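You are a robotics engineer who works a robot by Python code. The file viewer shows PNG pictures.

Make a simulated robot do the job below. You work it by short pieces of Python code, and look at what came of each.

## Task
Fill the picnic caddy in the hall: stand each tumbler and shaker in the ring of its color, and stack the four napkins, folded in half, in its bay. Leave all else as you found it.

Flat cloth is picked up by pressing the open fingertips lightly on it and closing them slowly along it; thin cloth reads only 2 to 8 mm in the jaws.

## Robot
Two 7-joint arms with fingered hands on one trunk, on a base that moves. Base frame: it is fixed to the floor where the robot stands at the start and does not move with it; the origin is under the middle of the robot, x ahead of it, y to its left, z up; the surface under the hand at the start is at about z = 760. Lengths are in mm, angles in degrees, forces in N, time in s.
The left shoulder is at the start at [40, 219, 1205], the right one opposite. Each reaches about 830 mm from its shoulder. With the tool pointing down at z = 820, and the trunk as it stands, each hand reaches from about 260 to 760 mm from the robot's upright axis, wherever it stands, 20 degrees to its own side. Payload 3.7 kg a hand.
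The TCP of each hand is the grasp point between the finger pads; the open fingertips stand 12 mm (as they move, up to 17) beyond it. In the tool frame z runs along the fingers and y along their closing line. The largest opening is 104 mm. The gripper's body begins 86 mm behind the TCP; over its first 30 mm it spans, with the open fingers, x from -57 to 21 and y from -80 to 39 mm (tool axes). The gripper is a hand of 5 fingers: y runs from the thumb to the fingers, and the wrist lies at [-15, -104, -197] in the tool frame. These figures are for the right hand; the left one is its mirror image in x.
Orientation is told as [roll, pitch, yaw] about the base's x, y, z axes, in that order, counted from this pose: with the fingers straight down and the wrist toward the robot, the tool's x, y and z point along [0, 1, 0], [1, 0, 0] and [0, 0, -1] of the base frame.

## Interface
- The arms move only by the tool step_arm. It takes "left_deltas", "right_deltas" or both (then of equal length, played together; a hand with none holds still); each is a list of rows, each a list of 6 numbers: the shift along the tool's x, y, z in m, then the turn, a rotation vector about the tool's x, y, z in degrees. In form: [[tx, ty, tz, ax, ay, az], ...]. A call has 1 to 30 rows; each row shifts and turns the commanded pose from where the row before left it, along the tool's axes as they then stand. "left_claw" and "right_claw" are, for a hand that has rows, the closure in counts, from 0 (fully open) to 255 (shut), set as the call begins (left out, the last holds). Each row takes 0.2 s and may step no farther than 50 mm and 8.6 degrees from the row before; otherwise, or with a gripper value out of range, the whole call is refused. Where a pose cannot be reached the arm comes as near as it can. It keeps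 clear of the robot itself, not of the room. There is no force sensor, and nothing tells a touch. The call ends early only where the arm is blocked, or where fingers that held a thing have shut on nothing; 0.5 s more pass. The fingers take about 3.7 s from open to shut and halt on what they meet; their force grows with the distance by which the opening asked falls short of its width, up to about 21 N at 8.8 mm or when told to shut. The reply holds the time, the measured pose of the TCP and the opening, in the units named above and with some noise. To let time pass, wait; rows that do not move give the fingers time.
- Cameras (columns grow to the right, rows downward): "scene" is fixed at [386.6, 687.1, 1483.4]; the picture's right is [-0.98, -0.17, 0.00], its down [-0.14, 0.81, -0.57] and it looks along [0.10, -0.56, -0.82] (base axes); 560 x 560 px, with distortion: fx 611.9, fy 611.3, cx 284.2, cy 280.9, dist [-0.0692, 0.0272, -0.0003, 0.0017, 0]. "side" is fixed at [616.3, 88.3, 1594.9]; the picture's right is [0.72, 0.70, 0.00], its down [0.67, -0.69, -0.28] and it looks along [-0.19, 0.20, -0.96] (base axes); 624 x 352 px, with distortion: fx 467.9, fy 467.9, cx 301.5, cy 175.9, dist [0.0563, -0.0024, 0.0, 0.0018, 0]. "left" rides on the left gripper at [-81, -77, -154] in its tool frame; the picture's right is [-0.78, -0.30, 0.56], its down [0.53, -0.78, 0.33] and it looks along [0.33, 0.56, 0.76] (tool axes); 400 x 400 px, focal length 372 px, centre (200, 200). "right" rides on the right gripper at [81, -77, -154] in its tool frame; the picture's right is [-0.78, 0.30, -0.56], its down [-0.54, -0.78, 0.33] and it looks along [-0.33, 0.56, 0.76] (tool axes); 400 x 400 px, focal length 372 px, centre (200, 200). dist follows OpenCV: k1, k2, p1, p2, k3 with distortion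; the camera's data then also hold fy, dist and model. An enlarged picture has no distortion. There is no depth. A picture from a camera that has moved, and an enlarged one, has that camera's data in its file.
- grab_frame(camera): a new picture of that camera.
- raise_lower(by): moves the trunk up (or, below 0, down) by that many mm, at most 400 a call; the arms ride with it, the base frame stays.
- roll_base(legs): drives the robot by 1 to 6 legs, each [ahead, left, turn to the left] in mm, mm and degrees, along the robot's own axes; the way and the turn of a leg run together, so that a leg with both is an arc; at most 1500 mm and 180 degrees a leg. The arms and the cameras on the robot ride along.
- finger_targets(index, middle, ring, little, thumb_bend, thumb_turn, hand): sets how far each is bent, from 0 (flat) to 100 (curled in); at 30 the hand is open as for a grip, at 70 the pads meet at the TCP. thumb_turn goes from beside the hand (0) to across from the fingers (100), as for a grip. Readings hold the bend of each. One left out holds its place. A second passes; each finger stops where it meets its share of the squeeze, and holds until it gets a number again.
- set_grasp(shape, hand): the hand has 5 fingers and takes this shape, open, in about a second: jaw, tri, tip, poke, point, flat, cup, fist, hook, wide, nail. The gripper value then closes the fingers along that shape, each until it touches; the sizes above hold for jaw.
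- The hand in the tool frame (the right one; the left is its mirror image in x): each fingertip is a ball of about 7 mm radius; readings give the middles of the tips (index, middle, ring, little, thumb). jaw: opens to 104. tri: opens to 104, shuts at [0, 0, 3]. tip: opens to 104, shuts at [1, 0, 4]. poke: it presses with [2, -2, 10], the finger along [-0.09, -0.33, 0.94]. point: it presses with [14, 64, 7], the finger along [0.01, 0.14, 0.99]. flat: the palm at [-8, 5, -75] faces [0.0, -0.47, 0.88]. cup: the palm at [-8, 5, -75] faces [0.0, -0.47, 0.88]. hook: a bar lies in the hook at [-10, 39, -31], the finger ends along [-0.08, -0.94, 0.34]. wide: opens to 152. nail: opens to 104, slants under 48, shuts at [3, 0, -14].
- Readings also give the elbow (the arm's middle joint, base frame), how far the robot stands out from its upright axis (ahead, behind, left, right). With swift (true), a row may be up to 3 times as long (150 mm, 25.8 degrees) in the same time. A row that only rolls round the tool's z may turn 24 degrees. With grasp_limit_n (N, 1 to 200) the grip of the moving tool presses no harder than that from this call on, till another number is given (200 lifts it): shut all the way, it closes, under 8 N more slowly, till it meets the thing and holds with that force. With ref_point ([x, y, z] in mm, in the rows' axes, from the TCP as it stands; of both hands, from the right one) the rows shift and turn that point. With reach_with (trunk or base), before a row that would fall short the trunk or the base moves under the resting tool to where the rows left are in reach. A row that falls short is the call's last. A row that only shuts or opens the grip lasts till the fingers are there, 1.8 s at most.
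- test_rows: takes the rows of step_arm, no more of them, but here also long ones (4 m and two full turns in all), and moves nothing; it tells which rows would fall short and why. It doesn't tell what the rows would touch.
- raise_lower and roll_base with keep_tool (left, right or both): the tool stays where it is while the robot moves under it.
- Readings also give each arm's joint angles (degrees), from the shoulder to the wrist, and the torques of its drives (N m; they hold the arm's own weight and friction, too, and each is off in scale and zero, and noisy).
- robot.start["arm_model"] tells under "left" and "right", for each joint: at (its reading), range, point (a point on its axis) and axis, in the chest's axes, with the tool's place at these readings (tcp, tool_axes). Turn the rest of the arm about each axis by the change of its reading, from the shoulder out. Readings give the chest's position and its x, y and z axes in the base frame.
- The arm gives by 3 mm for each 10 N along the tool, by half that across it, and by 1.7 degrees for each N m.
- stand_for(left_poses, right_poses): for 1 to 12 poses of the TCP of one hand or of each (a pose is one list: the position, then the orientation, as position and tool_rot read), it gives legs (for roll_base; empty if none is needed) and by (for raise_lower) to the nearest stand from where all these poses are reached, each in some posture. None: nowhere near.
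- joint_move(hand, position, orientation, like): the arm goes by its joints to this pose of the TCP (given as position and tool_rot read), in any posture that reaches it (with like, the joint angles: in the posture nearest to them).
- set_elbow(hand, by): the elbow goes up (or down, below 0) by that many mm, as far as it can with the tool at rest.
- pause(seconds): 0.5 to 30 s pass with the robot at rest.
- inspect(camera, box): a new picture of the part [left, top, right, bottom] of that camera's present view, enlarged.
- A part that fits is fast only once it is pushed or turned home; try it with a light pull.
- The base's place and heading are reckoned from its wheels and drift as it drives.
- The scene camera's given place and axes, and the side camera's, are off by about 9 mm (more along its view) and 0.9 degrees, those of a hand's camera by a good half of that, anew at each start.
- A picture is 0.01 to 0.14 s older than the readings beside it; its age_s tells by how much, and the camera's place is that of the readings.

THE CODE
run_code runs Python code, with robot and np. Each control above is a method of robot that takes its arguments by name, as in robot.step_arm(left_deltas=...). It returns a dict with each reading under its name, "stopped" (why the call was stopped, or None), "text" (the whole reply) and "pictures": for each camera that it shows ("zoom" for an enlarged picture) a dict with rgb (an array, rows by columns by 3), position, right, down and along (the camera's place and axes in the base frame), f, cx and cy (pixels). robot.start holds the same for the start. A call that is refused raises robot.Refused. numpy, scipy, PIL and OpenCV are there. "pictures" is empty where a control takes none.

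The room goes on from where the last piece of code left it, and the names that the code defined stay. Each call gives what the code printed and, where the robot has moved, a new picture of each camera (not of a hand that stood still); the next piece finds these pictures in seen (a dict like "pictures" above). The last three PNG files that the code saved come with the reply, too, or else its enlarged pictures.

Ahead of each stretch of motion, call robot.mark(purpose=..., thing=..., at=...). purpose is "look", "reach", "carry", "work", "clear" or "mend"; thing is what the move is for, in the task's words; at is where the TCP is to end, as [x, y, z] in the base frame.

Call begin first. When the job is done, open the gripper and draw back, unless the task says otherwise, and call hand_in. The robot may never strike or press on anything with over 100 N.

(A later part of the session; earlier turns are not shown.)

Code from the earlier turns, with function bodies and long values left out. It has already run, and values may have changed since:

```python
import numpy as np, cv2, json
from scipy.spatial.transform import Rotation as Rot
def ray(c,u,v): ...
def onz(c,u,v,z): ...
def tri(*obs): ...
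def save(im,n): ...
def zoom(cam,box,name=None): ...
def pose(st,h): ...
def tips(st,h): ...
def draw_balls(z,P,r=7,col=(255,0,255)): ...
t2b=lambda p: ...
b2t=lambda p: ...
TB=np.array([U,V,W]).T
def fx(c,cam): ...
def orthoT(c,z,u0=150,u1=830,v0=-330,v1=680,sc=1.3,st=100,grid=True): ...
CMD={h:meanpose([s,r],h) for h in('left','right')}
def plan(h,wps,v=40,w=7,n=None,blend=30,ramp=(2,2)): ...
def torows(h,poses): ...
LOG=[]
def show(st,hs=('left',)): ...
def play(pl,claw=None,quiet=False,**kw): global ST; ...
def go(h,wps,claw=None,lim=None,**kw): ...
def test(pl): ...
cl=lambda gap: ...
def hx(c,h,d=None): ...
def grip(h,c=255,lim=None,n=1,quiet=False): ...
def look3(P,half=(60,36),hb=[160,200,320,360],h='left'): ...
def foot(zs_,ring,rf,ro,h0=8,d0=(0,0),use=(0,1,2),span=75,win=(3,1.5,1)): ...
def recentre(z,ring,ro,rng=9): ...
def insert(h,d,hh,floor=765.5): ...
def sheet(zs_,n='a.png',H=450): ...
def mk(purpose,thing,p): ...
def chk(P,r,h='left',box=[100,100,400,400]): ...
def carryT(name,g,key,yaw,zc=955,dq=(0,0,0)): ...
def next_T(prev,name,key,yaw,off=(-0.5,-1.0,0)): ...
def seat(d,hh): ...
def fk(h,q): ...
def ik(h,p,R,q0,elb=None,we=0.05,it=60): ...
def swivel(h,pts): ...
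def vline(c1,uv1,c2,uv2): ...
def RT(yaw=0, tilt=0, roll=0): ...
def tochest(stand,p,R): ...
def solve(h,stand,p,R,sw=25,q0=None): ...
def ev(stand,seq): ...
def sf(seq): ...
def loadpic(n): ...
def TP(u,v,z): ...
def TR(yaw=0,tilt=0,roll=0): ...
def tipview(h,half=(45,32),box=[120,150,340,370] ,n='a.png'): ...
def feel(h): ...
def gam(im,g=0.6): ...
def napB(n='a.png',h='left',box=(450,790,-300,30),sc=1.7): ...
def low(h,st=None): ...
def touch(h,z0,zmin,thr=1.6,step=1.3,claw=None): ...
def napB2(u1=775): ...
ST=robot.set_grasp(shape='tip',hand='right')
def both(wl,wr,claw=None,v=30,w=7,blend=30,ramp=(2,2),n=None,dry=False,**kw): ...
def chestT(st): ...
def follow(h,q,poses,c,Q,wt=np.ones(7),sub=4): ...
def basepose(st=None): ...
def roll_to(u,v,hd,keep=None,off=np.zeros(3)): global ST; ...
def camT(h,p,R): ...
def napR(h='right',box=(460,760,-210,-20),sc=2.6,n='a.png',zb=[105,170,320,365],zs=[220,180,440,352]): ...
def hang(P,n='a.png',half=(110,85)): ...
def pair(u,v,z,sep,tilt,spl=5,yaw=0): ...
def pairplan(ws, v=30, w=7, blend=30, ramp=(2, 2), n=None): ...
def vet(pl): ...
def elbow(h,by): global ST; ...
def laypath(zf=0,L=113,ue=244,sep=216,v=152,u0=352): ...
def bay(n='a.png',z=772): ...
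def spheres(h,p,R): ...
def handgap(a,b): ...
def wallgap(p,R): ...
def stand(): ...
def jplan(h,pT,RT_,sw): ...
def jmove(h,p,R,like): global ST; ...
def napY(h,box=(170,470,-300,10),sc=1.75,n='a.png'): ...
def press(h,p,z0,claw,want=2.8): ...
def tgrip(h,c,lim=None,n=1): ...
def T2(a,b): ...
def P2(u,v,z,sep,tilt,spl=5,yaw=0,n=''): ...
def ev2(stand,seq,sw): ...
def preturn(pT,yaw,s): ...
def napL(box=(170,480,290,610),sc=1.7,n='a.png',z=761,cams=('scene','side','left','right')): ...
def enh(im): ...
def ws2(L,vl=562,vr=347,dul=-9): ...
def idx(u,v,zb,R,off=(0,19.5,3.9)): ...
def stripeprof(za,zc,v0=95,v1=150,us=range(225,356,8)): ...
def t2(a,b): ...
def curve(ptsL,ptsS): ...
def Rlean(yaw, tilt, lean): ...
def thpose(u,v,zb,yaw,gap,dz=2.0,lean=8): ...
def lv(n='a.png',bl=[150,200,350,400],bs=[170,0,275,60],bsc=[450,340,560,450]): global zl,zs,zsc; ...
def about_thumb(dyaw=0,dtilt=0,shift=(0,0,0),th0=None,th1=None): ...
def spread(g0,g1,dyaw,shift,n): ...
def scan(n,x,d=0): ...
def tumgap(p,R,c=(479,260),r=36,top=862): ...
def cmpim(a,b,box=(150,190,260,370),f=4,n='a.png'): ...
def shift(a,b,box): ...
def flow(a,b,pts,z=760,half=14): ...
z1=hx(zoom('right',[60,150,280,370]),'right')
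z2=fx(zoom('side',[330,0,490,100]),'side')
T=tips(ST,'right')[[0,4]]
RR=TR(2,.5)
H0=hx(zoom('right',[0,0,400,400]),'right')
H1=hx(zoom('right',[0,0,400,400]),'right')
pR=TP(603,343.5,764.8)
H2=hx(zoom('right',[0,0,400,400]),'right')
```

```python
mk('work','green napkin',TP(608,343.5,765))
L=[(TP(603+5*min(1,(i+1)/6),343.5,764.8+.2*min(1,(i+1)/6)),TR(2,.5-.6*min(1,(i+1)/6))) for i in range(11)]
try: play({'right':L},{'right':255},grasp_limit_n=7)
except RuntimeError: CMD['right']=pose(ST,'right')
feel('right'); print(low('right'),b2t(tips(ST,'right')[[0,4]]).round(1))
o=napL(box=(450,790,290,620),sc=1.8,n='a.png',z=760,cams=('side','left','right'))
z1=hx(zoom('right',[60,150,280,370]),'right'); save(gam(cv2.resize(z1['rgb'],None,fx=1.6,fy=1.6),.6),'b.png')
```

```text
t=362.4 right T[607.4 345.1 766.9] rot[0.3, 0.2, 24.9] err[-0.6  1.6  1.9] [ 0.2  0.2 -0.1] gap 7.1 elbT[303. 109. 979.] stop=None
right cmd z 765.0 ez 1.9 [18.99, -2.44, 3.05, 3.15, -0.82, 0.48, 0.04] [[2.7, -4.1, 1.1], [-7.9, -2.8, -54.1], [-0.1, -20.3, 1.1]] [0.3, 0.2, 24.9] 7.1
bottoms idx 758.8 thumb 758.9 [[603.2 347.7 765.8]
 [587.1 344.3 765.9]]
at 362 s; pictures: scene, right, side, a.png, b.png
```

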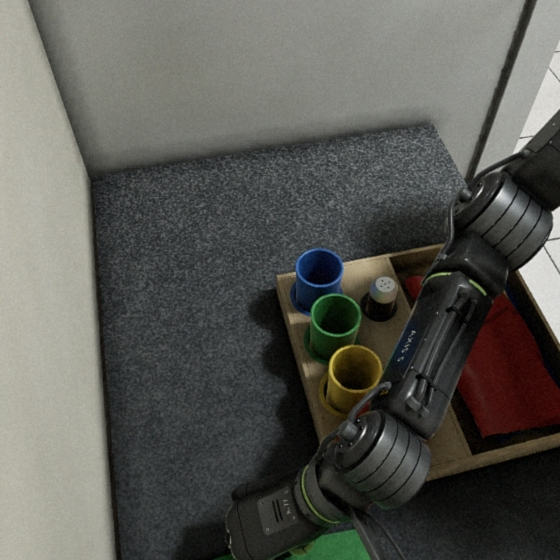

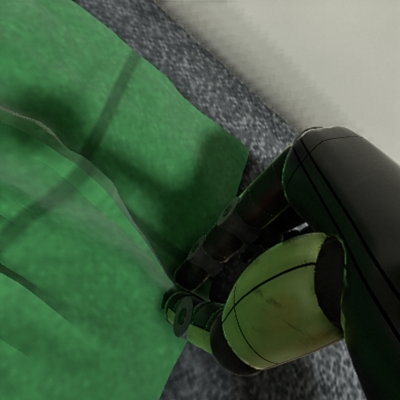

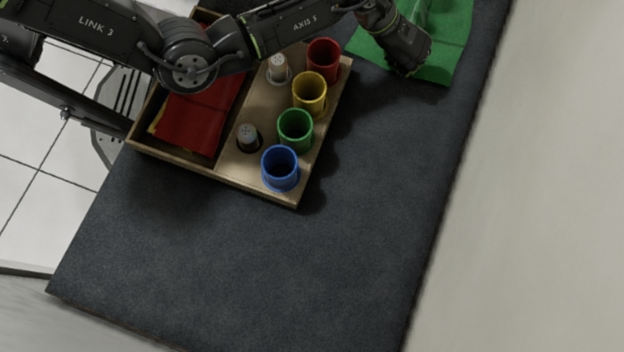

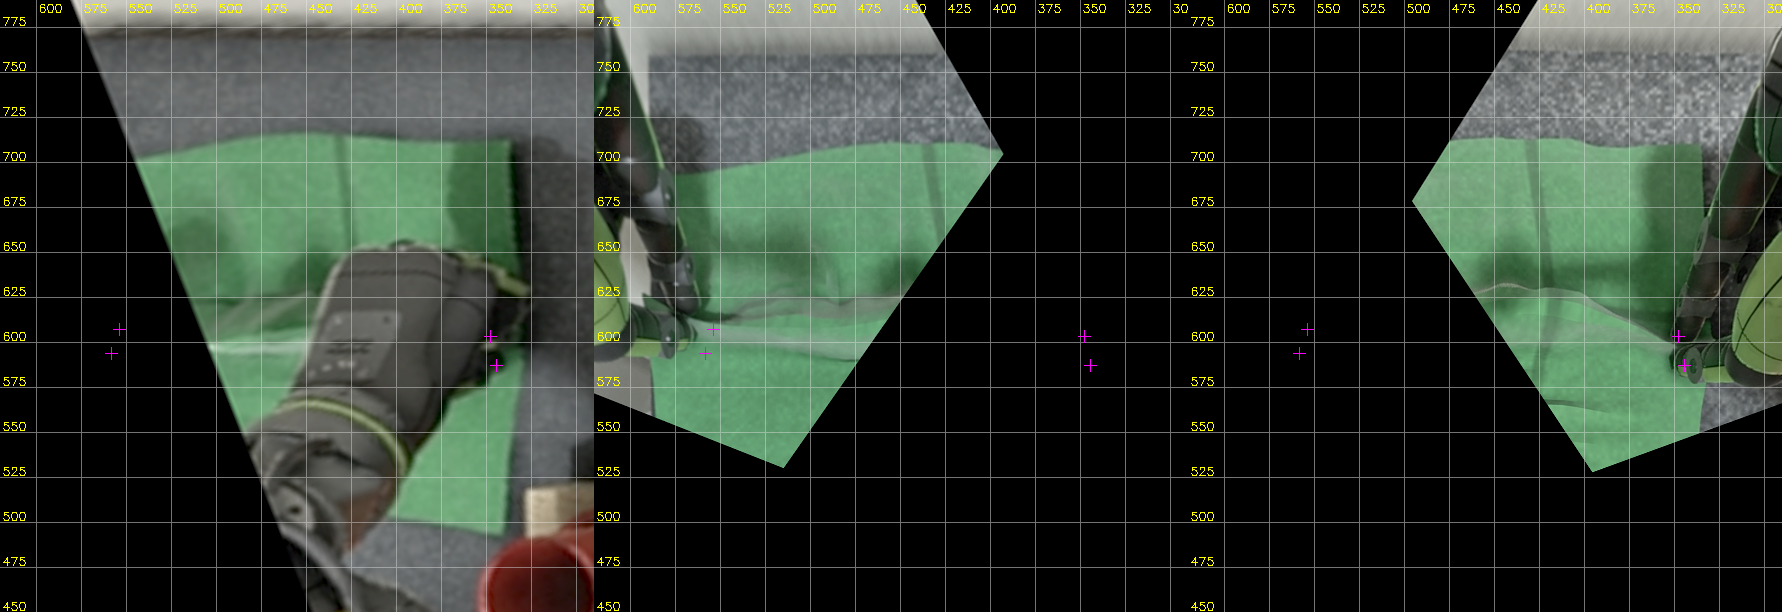

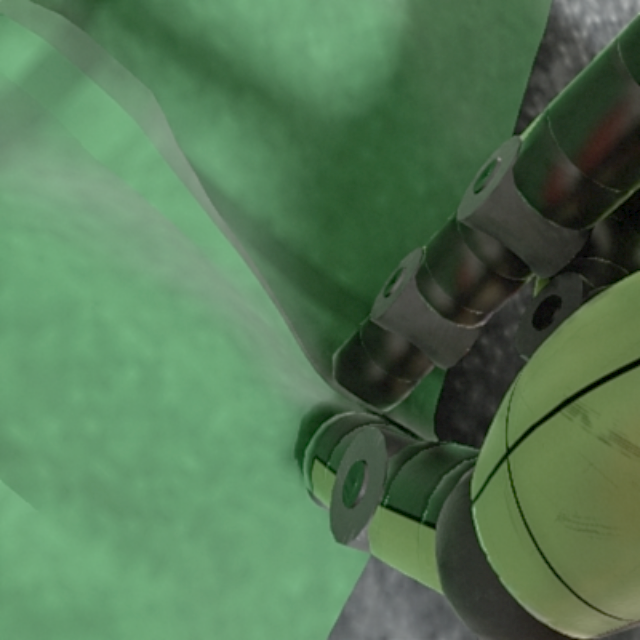

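```python
wl=[(TP(612,557.5,812),TR(-4.5,2)),(TP(606,557.5,905),TR(-5,4))]
wr=[(TP(608,344.5,806),TR(4,2)),(TP(604,344.5,905),TR(5,4))]
pl=both(wl,wr,v=18,w=3,blend=15,dry=True)
ok=vet(pl); hg=[round(handgap(a,b)) for a,b in zip(pl['left'],pl['right'])]; print(hg)
if ok and min(hg)>10:
    mk('carry','green napkin',TP(605,451,905))
    try: play(pl)
    except RuntimeError:
        for h in('left','right'): CMD[h]=pose(ST,h)
    for h in('left','right'): feel(h)
    z1=fx(zoom('side',[320,0,520,113]),'side'); z2=fx(zoom('scene',[130,440,400,560]),'scene')
    sheet([{'rgb':gam(z['rgb'],.6)} for z in (z1,z2)],'a.png',450)
```

```text
left elbow v [571, 573, 577, 579, 582, 585, 587, 590, 591, 592] end [ 212.  592. 1001.] minz 989.0 margin 34 j2
right elbow v [108, 104, 100, 97, 95, 94, 94, 94, 94, 94] end [327.  94. 996.] minz 978.0 margin 22 j2
sep [215.5, 215.0, 214.4, 213.8, 213.5, 213.3, 213.2, 213.0, 213.0, 213.0] cam 66.0
['every row is in reach']
[23, 23, 23, 23, 22, 22, 22, 22, 23, 23]
t=364.9 left T[605.7 557.5 905.4] rot[-0.3, -4.1, 18.2] err[-0.3 -0.   0.4] [-0.3 -0.2  0.2] gap 6.1 elbT[ 209.  591. 1000.] stop=None
t=364.9 right T[603.7 345.3 905.3] rot[0.0, -3.9, 27.7] err[-0.3  0.8  0.3] [-0.   0.1 -0.3] gap 7.0 elbT[325.  94. 997.] stop=None
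left cmd z 905.0 ez 0.4 [17.75, 1.0, 3.74, 4.96, 0.03, 0.75, -0.14] [[-3.8, -4.5, 1.8], [9.5, -3.1, -59.5], [-0.2, -17.9, 3.0]] [-0.3, -4.1, 18.2] 6.1
right cmd z 905.0 ez 0.3 [21.0, -2.87, 4.34, 4.3, -0.58, 0.43, 0.01] [[2.7, -4.1, 1.1], [-8.3, -2.0, -58.1], [0.2, -19.3, 1.4]] [0.0, -3.9, 27.7] 7.0
at 366 s; pictures: scene, right, left, side, a.png
```

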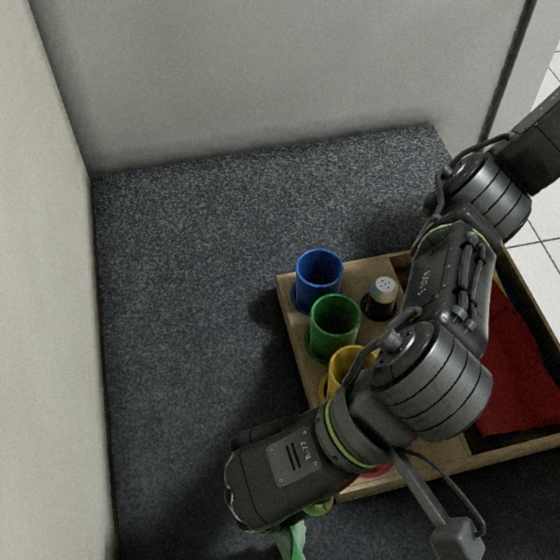

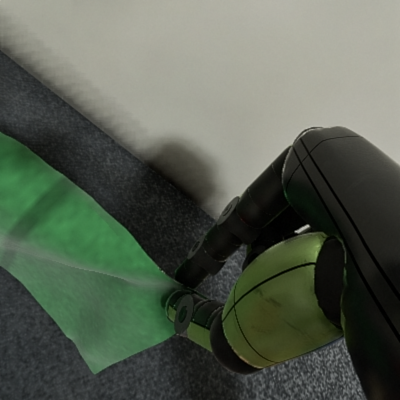

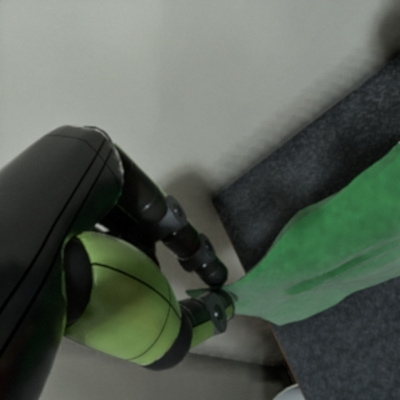

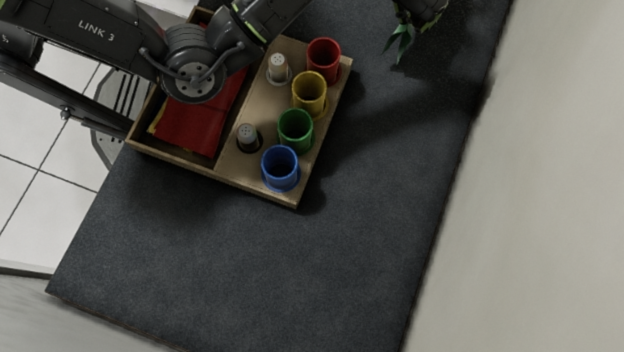

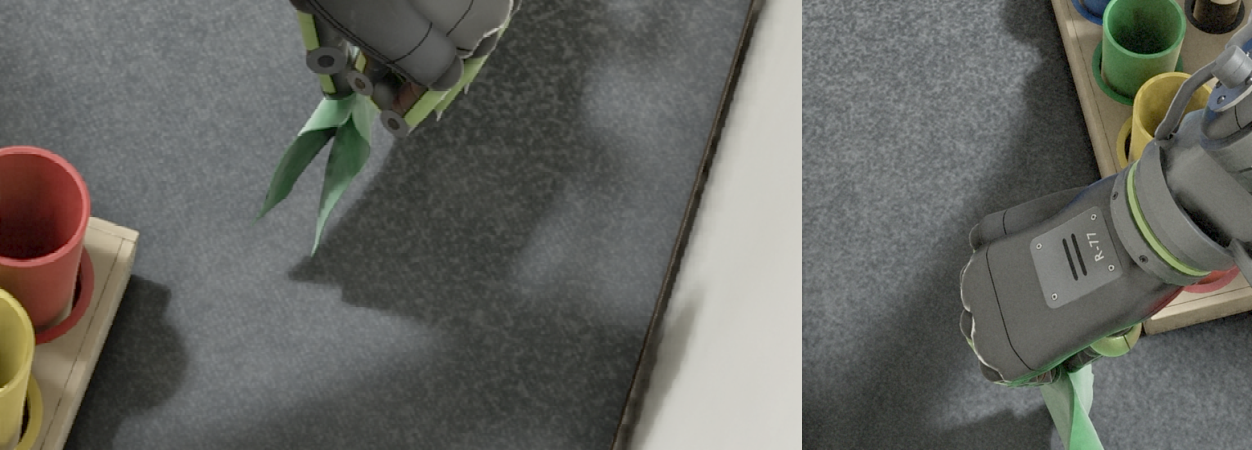

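```python
SF=np.array([-200,154,0.])
print(stand())
pc,yc=preturn((245,152,1002),0,SF); print(pc.round(),yc)
pl=pairplan([(598,449,985,213,6),(560,425,1002,213,8,5,3),(pc[0],pc[1],1002,213,8,5,yc)],v=28,w=4,blend=40)
ok=vet(pl); hg=[round(handgap(a,b)) for a,b in zip(pl['left'],pl['right'])]; print(hg)
c,Q=chestT(ST)
for h in pl:
    o_=follow(h,ST[h+'_joint angles'],pl[h],c,Q); e=b2t(o_[-1][1]); s0=stand(); a=np.radians(-s0[2]); d=e[:2]-s0[:2]
    print(h,'elbow at final stand',(np.array([[np.cos(a),-np.sin(a)],[np.sin(a),np.cos(a)]])@d+SF[:2]).round(),e[2].round(),np.round(o_[-1][0]))
for a,b in zip(pl['left'],pl['right']): print(b2t(a[0]).round(),b2t(b[0]).round())
ev2(tuple(SF)+(0,),P2(245,152,1002,213,8,n='hover')+P2(245,152,915,213,8,n='touch')+P2(348,152,800,213,12,n='end'),{'left':20,'right':25})
```

```text
(np.float64(7.726744702275206), np.float64(252.12351619058833), 12.0, 0)
[ 443.  343. 1002.] 12.0
left elbow v [593, 596, 600, 603, 603, 601, 597, 592, 586, 579, 573, 570] end [162. 570. 950.] minz 950.0 margin 4 j6
right elbow v [94, 95, 96, 92, 79, 62, 45, 32, 19, 6, -5, -9] end [299.  -9. 968.] minz 968.0 margin 5 j6
sep [213.0, 213.0, 213.0, 212.9, 213.2, 214.7, 216.5, 215.3, 214.3, 213.5, 213.1, 213.0] cam 67.0
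['every row is in reach']
[23, 23, 24, 24, 25, 27, 29, 28, 26, 25, 25, 25]
left elbow at final stand [ 17. 433.] 950.0 [  31.   13.  -28.  131.    9. -111.   30.]
right elbow at final stand [  31. -162.] 968.0 [  35.   19.  -34.  131.   14. -110.   39.]
[605. 557. 914.] [603. 344. 914.]
[603. 557. 935.] [602. 344. 935.]
[599. 555. 963.] [599. 342. 963.]
[587. 549. 987.] [590. 336. 987.]
[565. 537. 997.] [573. 324. 997.]
[ 541.  523. 1001.] [ 553.  308. 1001.]
[ 517.  508. 1002.] [ 532.  292. 1002.]
[ 494.  493. 1002.] [ 516.  279. 1002.]
[ 470.  478. 1002.] [ 500.  266. 1002.]
[ 447.  463. 1002.] [ 483.  253. 1002.]
[ 429.  452. 1002.] [ 471.  243. 1002.]
[ 421.  447. 1002.] [ 466.  239. 1002.]
stand (np.float64(-200.0), np.float64(154.0), np.float64(0.0), 0)
 hover   left   e0 d296 mar4(j6) sw20 elb[  9. 415. 943.] q[  30.    9.  -26.  130.    5. -111.   26.]
 hover   right  e0 d293 mar4(j6) sw25 elb[  15. -128.  950.] q[  32.   13.  -28.  130.    9. -111.   30.]
 touch   left   e0 d315 mar18(j4) sw20 elb[-57. 435. 913.] q[ 17.  13. -28. 126.   0. -94.  27.]
 touch   right  e0 d312 mar18(j4) sw25 elb[ -51. -145.  919.] q[ 18.  17. -30. 126.   3. -93.  31.]
 end     left   e0 d448 mar33(j2) sw20 elb[-48. 421. 914.] q[ 19.  10. -28.  93.  -3. -60.  27.]
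 end     right  e0 d446 mar36(j2) sw25 elb[ -43. -126.  917.] q[ 20.  13. -30.  94.  -1. -60.  30.]
at 366 s; pictures: scene, side
```

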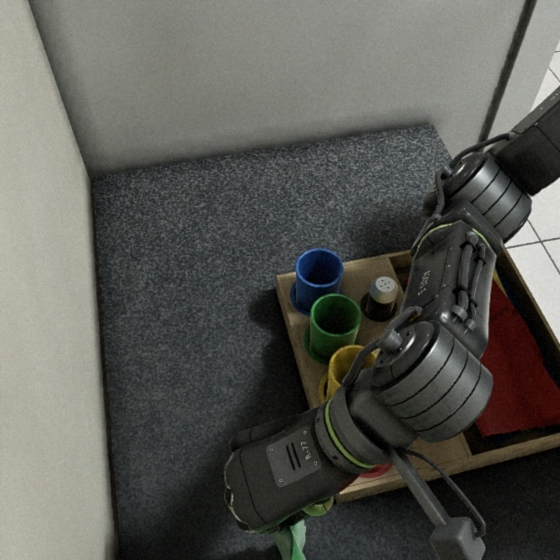

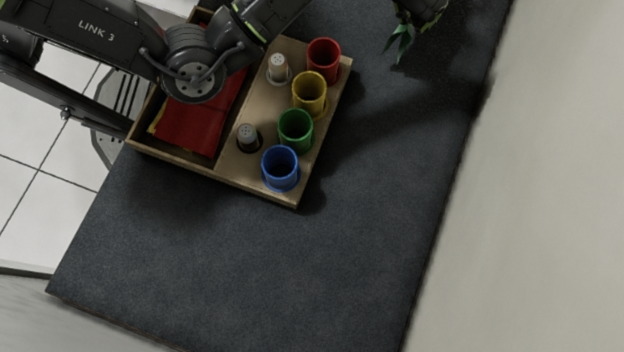

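```python
pc,yc=preturn((250,152,1004),0,SF)
pl=pairplan([(592,432,985,213,9),(555,408,1004,213,13,5,3),(pc[0],pc[1],1004,213,15,5,yc)],v=26,w=4,blend=40)
ok=vet(pl); hg=[round(handgap(a,b)) for a,b in zip(pl['left'],pl['right'])]; print(hg)
if ok and min(hg)>10:
    mk('carry','green napkin',TP(*pc))
    try: play(pl)
    except RuntimeError:
        for h in('left','right'): CMD[h]=pose(ST,h)
    for h in('left','right'): feel(h)
    z1=fx(zoom('side',[200,0,400,113]),'side'); z2=fx(zoom('scene',[300,360,560,560]),'scene')
    sheet([{'rgb':gam(z['rgb'],.6)} for z in (z1,z2)],'a.png',500)
```

```text
left elbow v [593, 594, 596, 598, 598, 597, 594, 590, 585, 580, 574, 569, 567] end [140. 567. 936.] minz 936.0 margin 10 j4
right elbow v [92, 88, 84, 79, 69, 55, 39, 22, 10, -2, -14, -23, -27] end [289. -27. 964.] minz 964.0 margin 10 j4
sep [213.0, 213.0, 213.0, 213.0, 212.9, 213.3, 214.8, 216.8, 215.4, 214.4, 213.6, 213.1, 213.0] cam 67.0
['every row is in reach']
[23, 24, 24, 25, 26, 27, 29, 33, 31, 29, 28, 28, 28]
t=370.0 left T[ 425.9  446.3 1004. ] rot[0.0, -15.1, 29.8] err[-0.2 -1.6  0. ] [ 0.  -0.1 -0.2] gap 6.1 elbT[138. 565. 937.] stop=None
t=370.0 right T[ 469.6  240.1 1003.4] rot[-0.2, -14.8, 39.7] err[-0.8  0.5 -0.6] [-0.3  0.  -0.4] gap 7.0 elbT[307. -52. 994.] stop=None
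left cmd z 1004.0 ez 0.0 [10.47, -0.79, 3.14, 3.04, -0.5, 0.85, -0.09] [[-3.8, -4.5, 1.8], [9.5, -3.1, -59.5], [-0.2, -17.9, 3.0]] [0.0, -15.1, 29.8] 6.1
right cmd z 1004.0 ez -0.6 [13.92, 0.25, 5.24, 2.17, -0.79, 0.6, 0.09] [[2.7, -4.1, 1.1], [-8.3, -2.0, -58.1], [0.2, -19.3, 1.4]] [-0.2, -14.8, 39.7] 7.0
at 370 s; pictures: scene, right, left, side, a.png
```

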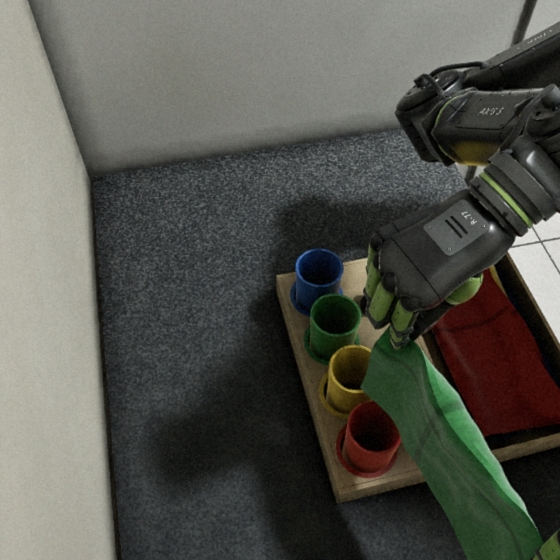

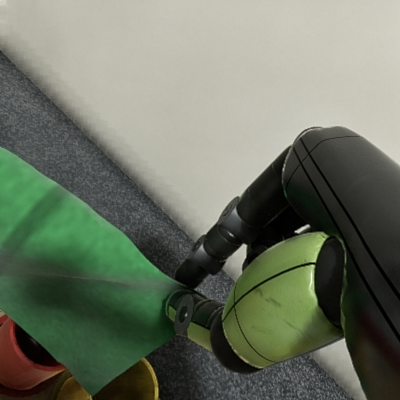

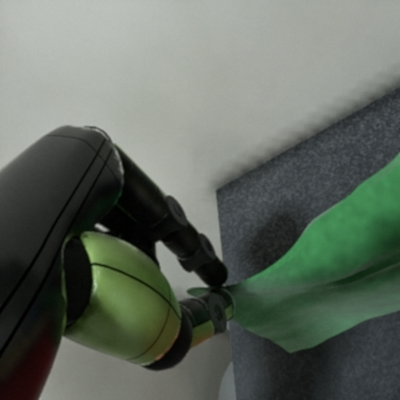

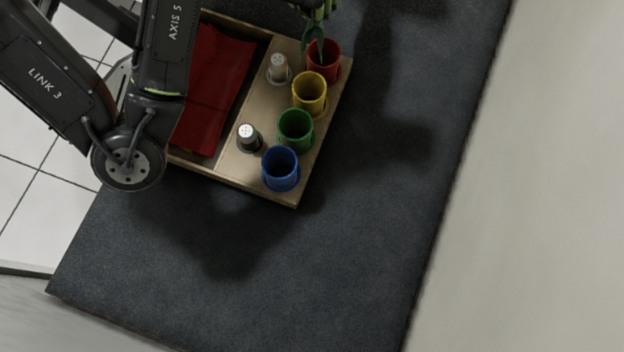

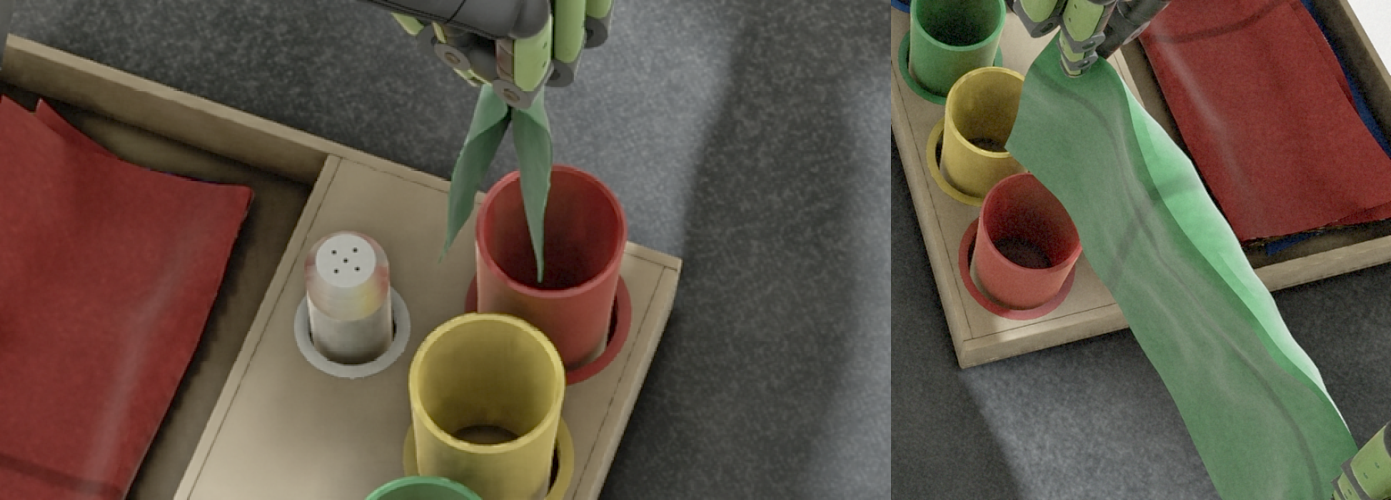

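```python
ks=z1['rgb'].shape[0]/500; kc=z2['rgb'].shape[0]/500
P,e=tri((z1,541*ks,281*ks),(z2,(1006-891)*kc,147*kc)); print('far right corner',b2t(P).round(),e)
zr=hx(zoom('right',[0,0,400,400]),'right')
P,e=tri((z1,441*ks,262*ks),(zr,92,395)); print('near right corner',b2t(P).round(),e)
print('pinches',[b2t(tips(ST,h)[[0,4]].mean(0)).round(1) for h in('left','right')])
# far hem: intersect with the vertical plane through the pinches
a,b=[tips(ST,h)[[0,4]].mean(0) for h in('left','right')]; n=np.cross(a-b,[0,0,1]); n/=np.linalg.norm(n)
if (TB.T@n)[0]<0: n=-n
for px in [(1006,147),(1065,215),(1128,325),(1180,420),(1207,495)]:
    d=ray(z2,(px[0]-891)*kc,px[1]*kc); c0=np.array(z2['position'])
    print(px,[b2t(c0+d*((a+n*off-c0)@n)/(d@n)).round().tolist() for off in (0,10,20)])
```

```text
far right corner [484. 226. 885.] [0.4, 0.4]
near right corner [445. 219. 885.] [1.1, 1.1]
pinches [array([416. , 443.1, 998.8]), array([458.7, 238.3, 999.2])]
(1006, 147) [[467.0, 198.0, 820.0], [475.0, 211.0, 850.0], [482.0, 224.0, 881.0]]
(1065, 215) [[454.0, 259.0, 851.0], [462.0, 269.0, 880.0], [471.0, 279.0, 909.0]]
(1128, 325) [[441.0, 325.0, 848.0], [449.0, 332.0, 877.0], [458.0, 339.0, 906.0]]
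(1180, 420) [[430.0, 377.0, 842.0], [439.0, 381.0, 872.0], [448.0, 386.0, 901.0]]
(1207, 495) [[423.0, 411.0, 818.0], [432.0, 414.0, 849.0], [442.0, 417.0, 879.0]]
at 370 s; pictures: 877_zoom.png
```

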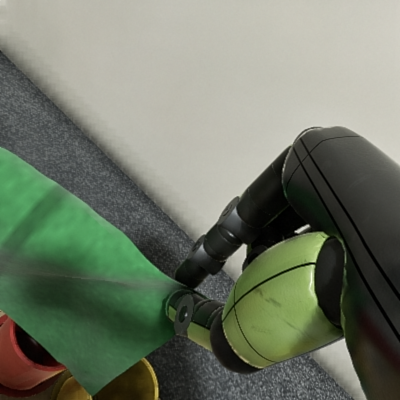

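```python
mk('carry','green napkin',TP(250,152,1004))
elbow('right',-32)
def roll_arc(u,v,hd):
    global ST
    b,h0=basepose(); dl=t2b([u,v,0])-b; dh=hd+23-h0
    dl=Rot.from_euler('z',-h0-dh/2,degrees=True).apply(dl)
    leg=[float(dl[0]),float(dl[1]),float(dh)]
    st=robot.roll_base(legs=[leg]); ST=st; LOG.append(st)
    for h in('left','right'): CMD[h]=pose(st,h)
    b,h1=basepose(); print('leg',np.round(leg,1),'base T',b2t(b).round(1),round(h1-23,1),st['stopped']); show(st,['left','right'])
    if st['stopped']: print(st['text'])
e=b2t(np.array(ST['right_elbow'])); s0=stand(); a=np.radians(-s0[2]); ef=np.array([[np.cos(a),-np.sin(a)],[np.sin(a),np.cos(a)]])@(e[:2]-s0[:2])+SF[:2]; print('right elbow at final',ef.round())
if ef[1]>-195:
    roll_arc(*SF)
    for h in('left','right'): feel(h)
    zs_=hang(TP(250,150,900),half=(130,100))
```

```text
t=371.4 right T[ 470.5  240.  1003.6] rot[-0.2, -14.9, 39.8] err[ 0.   0.5 -0.4] [-0.2 -0.  -0.3] gap 7.0 elbT[288. -26. 967.] stop=None
right swivel 36 [33.2, 22.2, -36.8, 133.9, 8.2, -103.0, 41.0]
right elbow at final [  16. -177.]
leg [-216.8  -75.9  -12. ] base T [-195.   153.7    0. ] -0.3 None
t=374.1 left T[ 254.   258.2 1003.6] rot[0.0, -15.1, 17.5] err[0. 0. 0.] [0. 0. 0.] gap 6.1 elbT[ -3. 436. 937.] stop=None
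t=374.1 right T[ 253.5   46.7 1003.3] rot[-0.2, -14.9, 27.6] err[0. 0. 0.] [0. 0. 0.] gap 7.0 elbT[  18. -175.  967.] stop=None
left cmd z 1003.6 ez 0.0 [10.93, -1.02, 3.6, 2.74, -0.42, 0.95, -0.11] [[-3.8, -4.5, 1.8], [9.5, -3.1, -59.5], [-0.2, -17.9, 3.0]] [0.0, -15.1, 17.5] 6.1
right cmd z 1003.3 ez 0.0 [14.66, 0.19, 4.78, 2.15, -0.55, 0.82, 0.01] [[2.7, -4.1, 1.1], [-8.3, -2.0, -58.1], [0.2, -19.3, 1.4]] [-0.2, -14.9, 27.6] 7.0
at 375 s; pictures: scene, right, left, side, a.png
```

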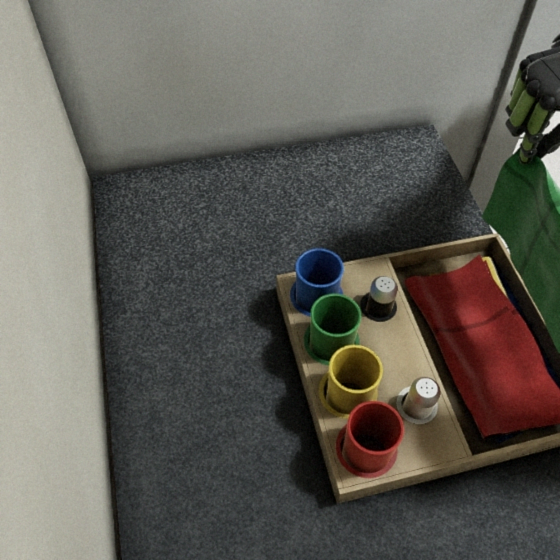

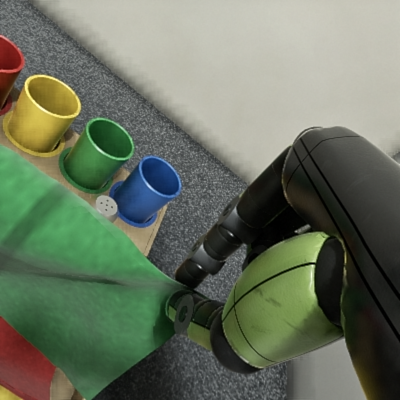

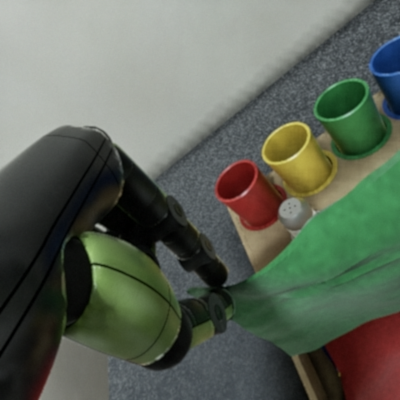

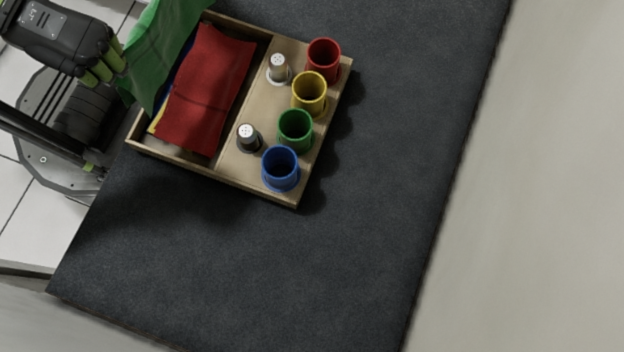

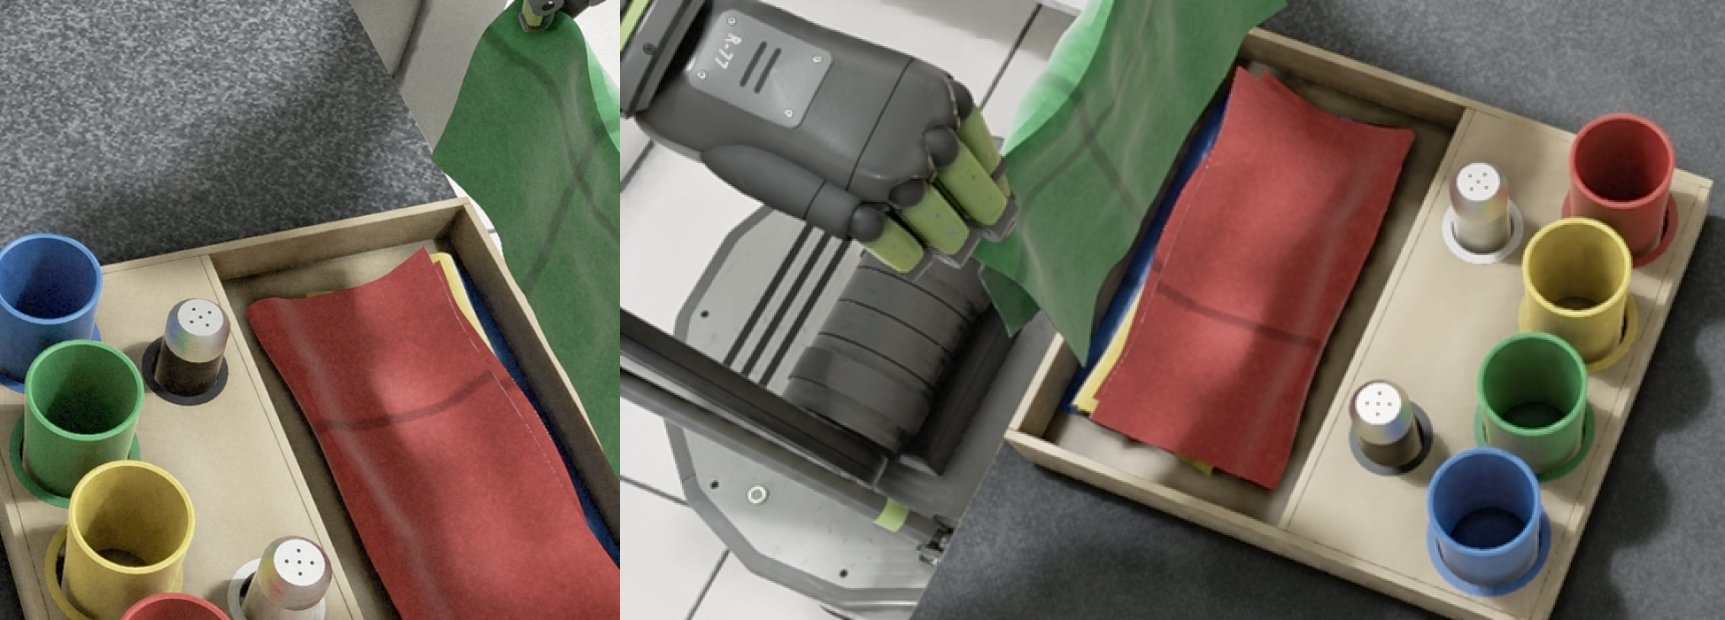

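```python
A=fx(zs_[0],'scene'); B=fx(zs_[1],'side'); ka=A['rgb'].shape[0]/620; kb=B['rgb'].shape[0]/620
print('far right',T2((432,160),(1088,364)))
zr=hx(zoom('right',[0,0,400,400]),'right'); zl=hx(zoom('left',[0,0,400,400]),'left')
P,e=tri((B,(1010-620)*kb,337*kb),(zr,92,397)); print('near right',b2t(P).round(),e)
print('pinches',[b2t(tips(ST,h)[[0,4]].mean(0)).round(1) for h in('left','right')])
for z in (875,880,885,890):
    print(z,'far hem',[b2t(onz(B,(x-620)*kb,y*kb,z))[:2].round().tolist() for x,y in ((1088,364),(1110,285),(1165,185),(1215,105),(1250,30),(1285,5))],'near left',b2t(onz(zl,293,357,z)).round())
print('red top hem',T2((424,247),(1091,420)),T2((497,372),(1160,283)),'nose right',T2((248,305),(1272,489)))
zq=fx(zoom('side',[100,0,260,130]),'side'); save(gam(cv2.resize(zq['rgb'],None,fx=1.8,fy=1.8),.6),'a.png')
```

```text
far right (array([261.,  34., 885.]), [1.0, 1.0])
near right [221.  31. 891.] [0.9, 0.9]
pinches [array([243.6, 257.2, 998.4]), array([242.4,  47.2, 999.1])]
875 far hem [[258.0, 36.0], [248.0, 82.0], [250.0, 147.0], [254.0, 203.0], [252.0, 254.0], [264.0, 276.0]] near left [254. 278. 875.]
880 far hem [[260.0, 35.0], [251.0, 80.0], [252.0, 145.0], [256.0, 200.0], [254.0, 251.0], [266.0, 273.0]] near left [252. 276. 880.]
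885 far hem [[262.0, 33.0], [253.0, 78.0], [255.0, 143.0], [259.0, 198.0], [257.0, 248.0], [268.0, 270.0]] near left [249. 274. 885.]
890 far hem [[265.0, 32.0], [256.0, 77.0], [257.0, 141.0], [261.0, 195.0], [259.0, 245.0], [271.0, 267.0]] near left [247. 273. 890.]
red top hem (array([236.,  28., 792.]), [0.3, 0.3]) (array([235., 121., 795.]), [1.9, 1.9]) nose right (array([346.,  32., 773.]), [0.4, 0.4])
at 375 s; pictures: a.png
```

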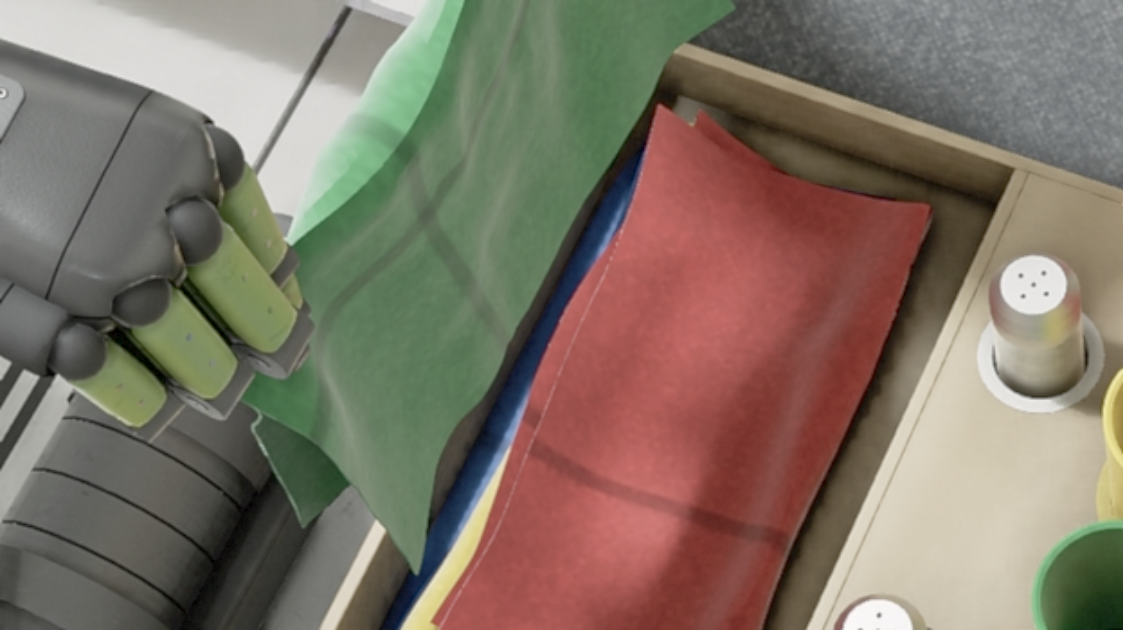

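```python
W=[(216,152,948,212,8),(222,152,920,212,6),(260,152,902,212,6),(294,152,882,212,7)]
pl=pairplan(W,v=17,w=3,blend=14)
ok=vet(pl); hg=[round(handgap(a,b)) for a,b in zip(pl['left'],pl['right'])]; print(hg)
print([b2t(a[0])[[0,2]].round().tolist() for a in pl['left']])
c,Q=chestT(ST); Er=np.array([b2t(e) for q,e,m in follow('right',ST['right_joint angles'],pl['right'],c,Q)])
if ok and min(hg)>10 and Er[:,1].min()>-215:
    mk('carry','green napkin',TP(342,152,806))
    try: play(pl)
    except RuntimeError:
        for h in('left','right'): CMD[h]=pose(ST,h)
    zs_=hang(TP(270,150,820),half=(120,95))
```

```text
left elbow v [436, 437, 439, 440, 441, 444, 445, 445, 444, 443, 442, 441, 441] end [-35. 441. 923.] minz 917.0 margin 9 j4
right elbow v [-177, -178, -181, -183, -185, -188, -189, -188, -186, -185, -183, -181, -181] end [ -11. -181.  947.] minz 944.0 margin 9 j4
sep [211.6, 211.6, 211.8, 211.9, 212.0, 212.0, 212.0, 212.0, 212.0, 212.0, 212.0, 212.0, 212.0] cam 67.0
['every row is in reach']
[26, 25, 25, 24, 24, 23, 23, 23, 23, 23, 23, 23, 23]
[[251.0, 1000.0], [244.0, 990.0], [236.0, 977.0], [227.0, 964.0], [219.0, 950.0], [219.0, 935.0], [225.0, 921.0], [238.0, 912.0], [252.0, 906.0], [266.0, 898.0], [279.0, 891.0], [290.0, 885.0], [294.0, 882.0]]
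t=378.0 left T[294.4 257.9 882.5] rot[0.0, -7.0, 18.0] err[ 0.4 -0.1  0.5] [0. 0. 0.] gap 6.1 elbT[-35. 439. 922.] stop=None
t=378.0 right T[293.8  46.3 882.2] rot[0.0, -7.0, 27.9] err[-0.2  0.3  0.2] [ 0.  -0.  -0.1] gap 7.0 elbT[ -14. -178.  946.] stop=None
at 378 s; pictures: scene, right, left, side, a.png
```

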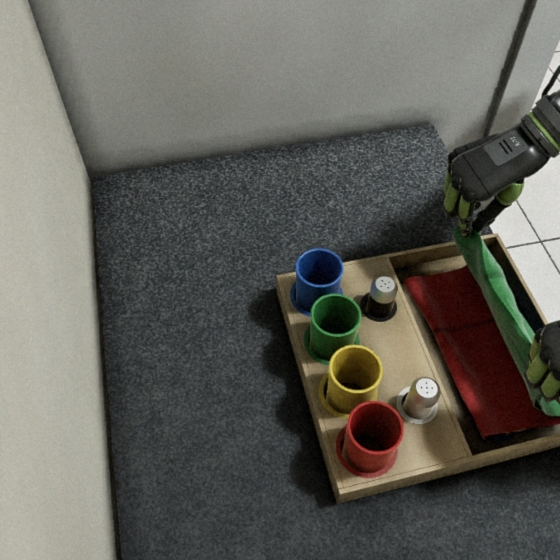

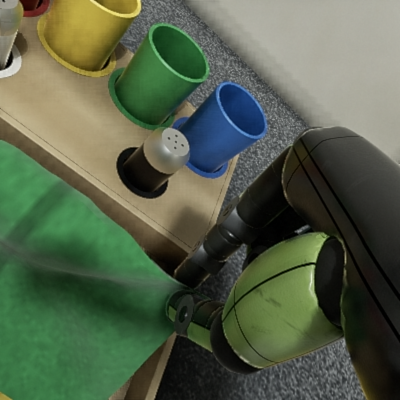

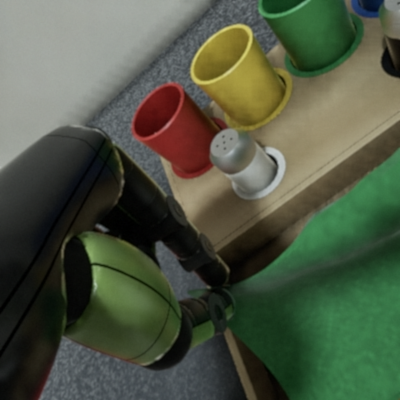

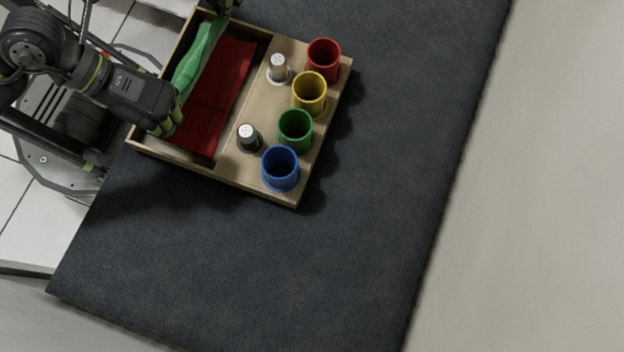

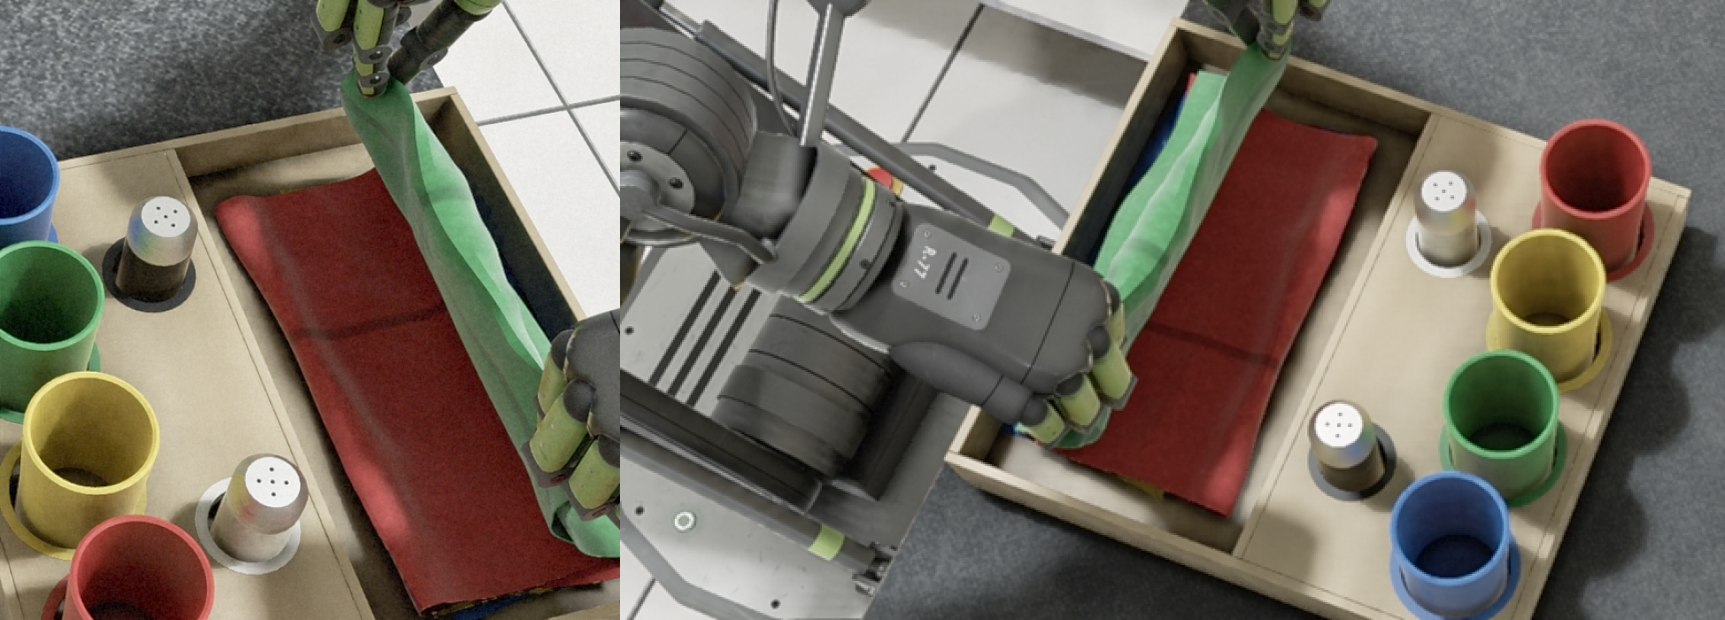

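```python
z1=fx(zoom('side',[165,0,270,70]),'side'); z2=fx(zoom('scene',[480,350,560,440]),'scene'); z3=fx(zoom('scene',[420,200,530,320]),'scene')
sheet([{'rgb':gam(z['rgb'],.55)} for z in (z1,z2,z3)],'a.png',500)
za,zc=bay('b.png',790)
```

```text
at 378 s; pictures: a.png, b.png
```

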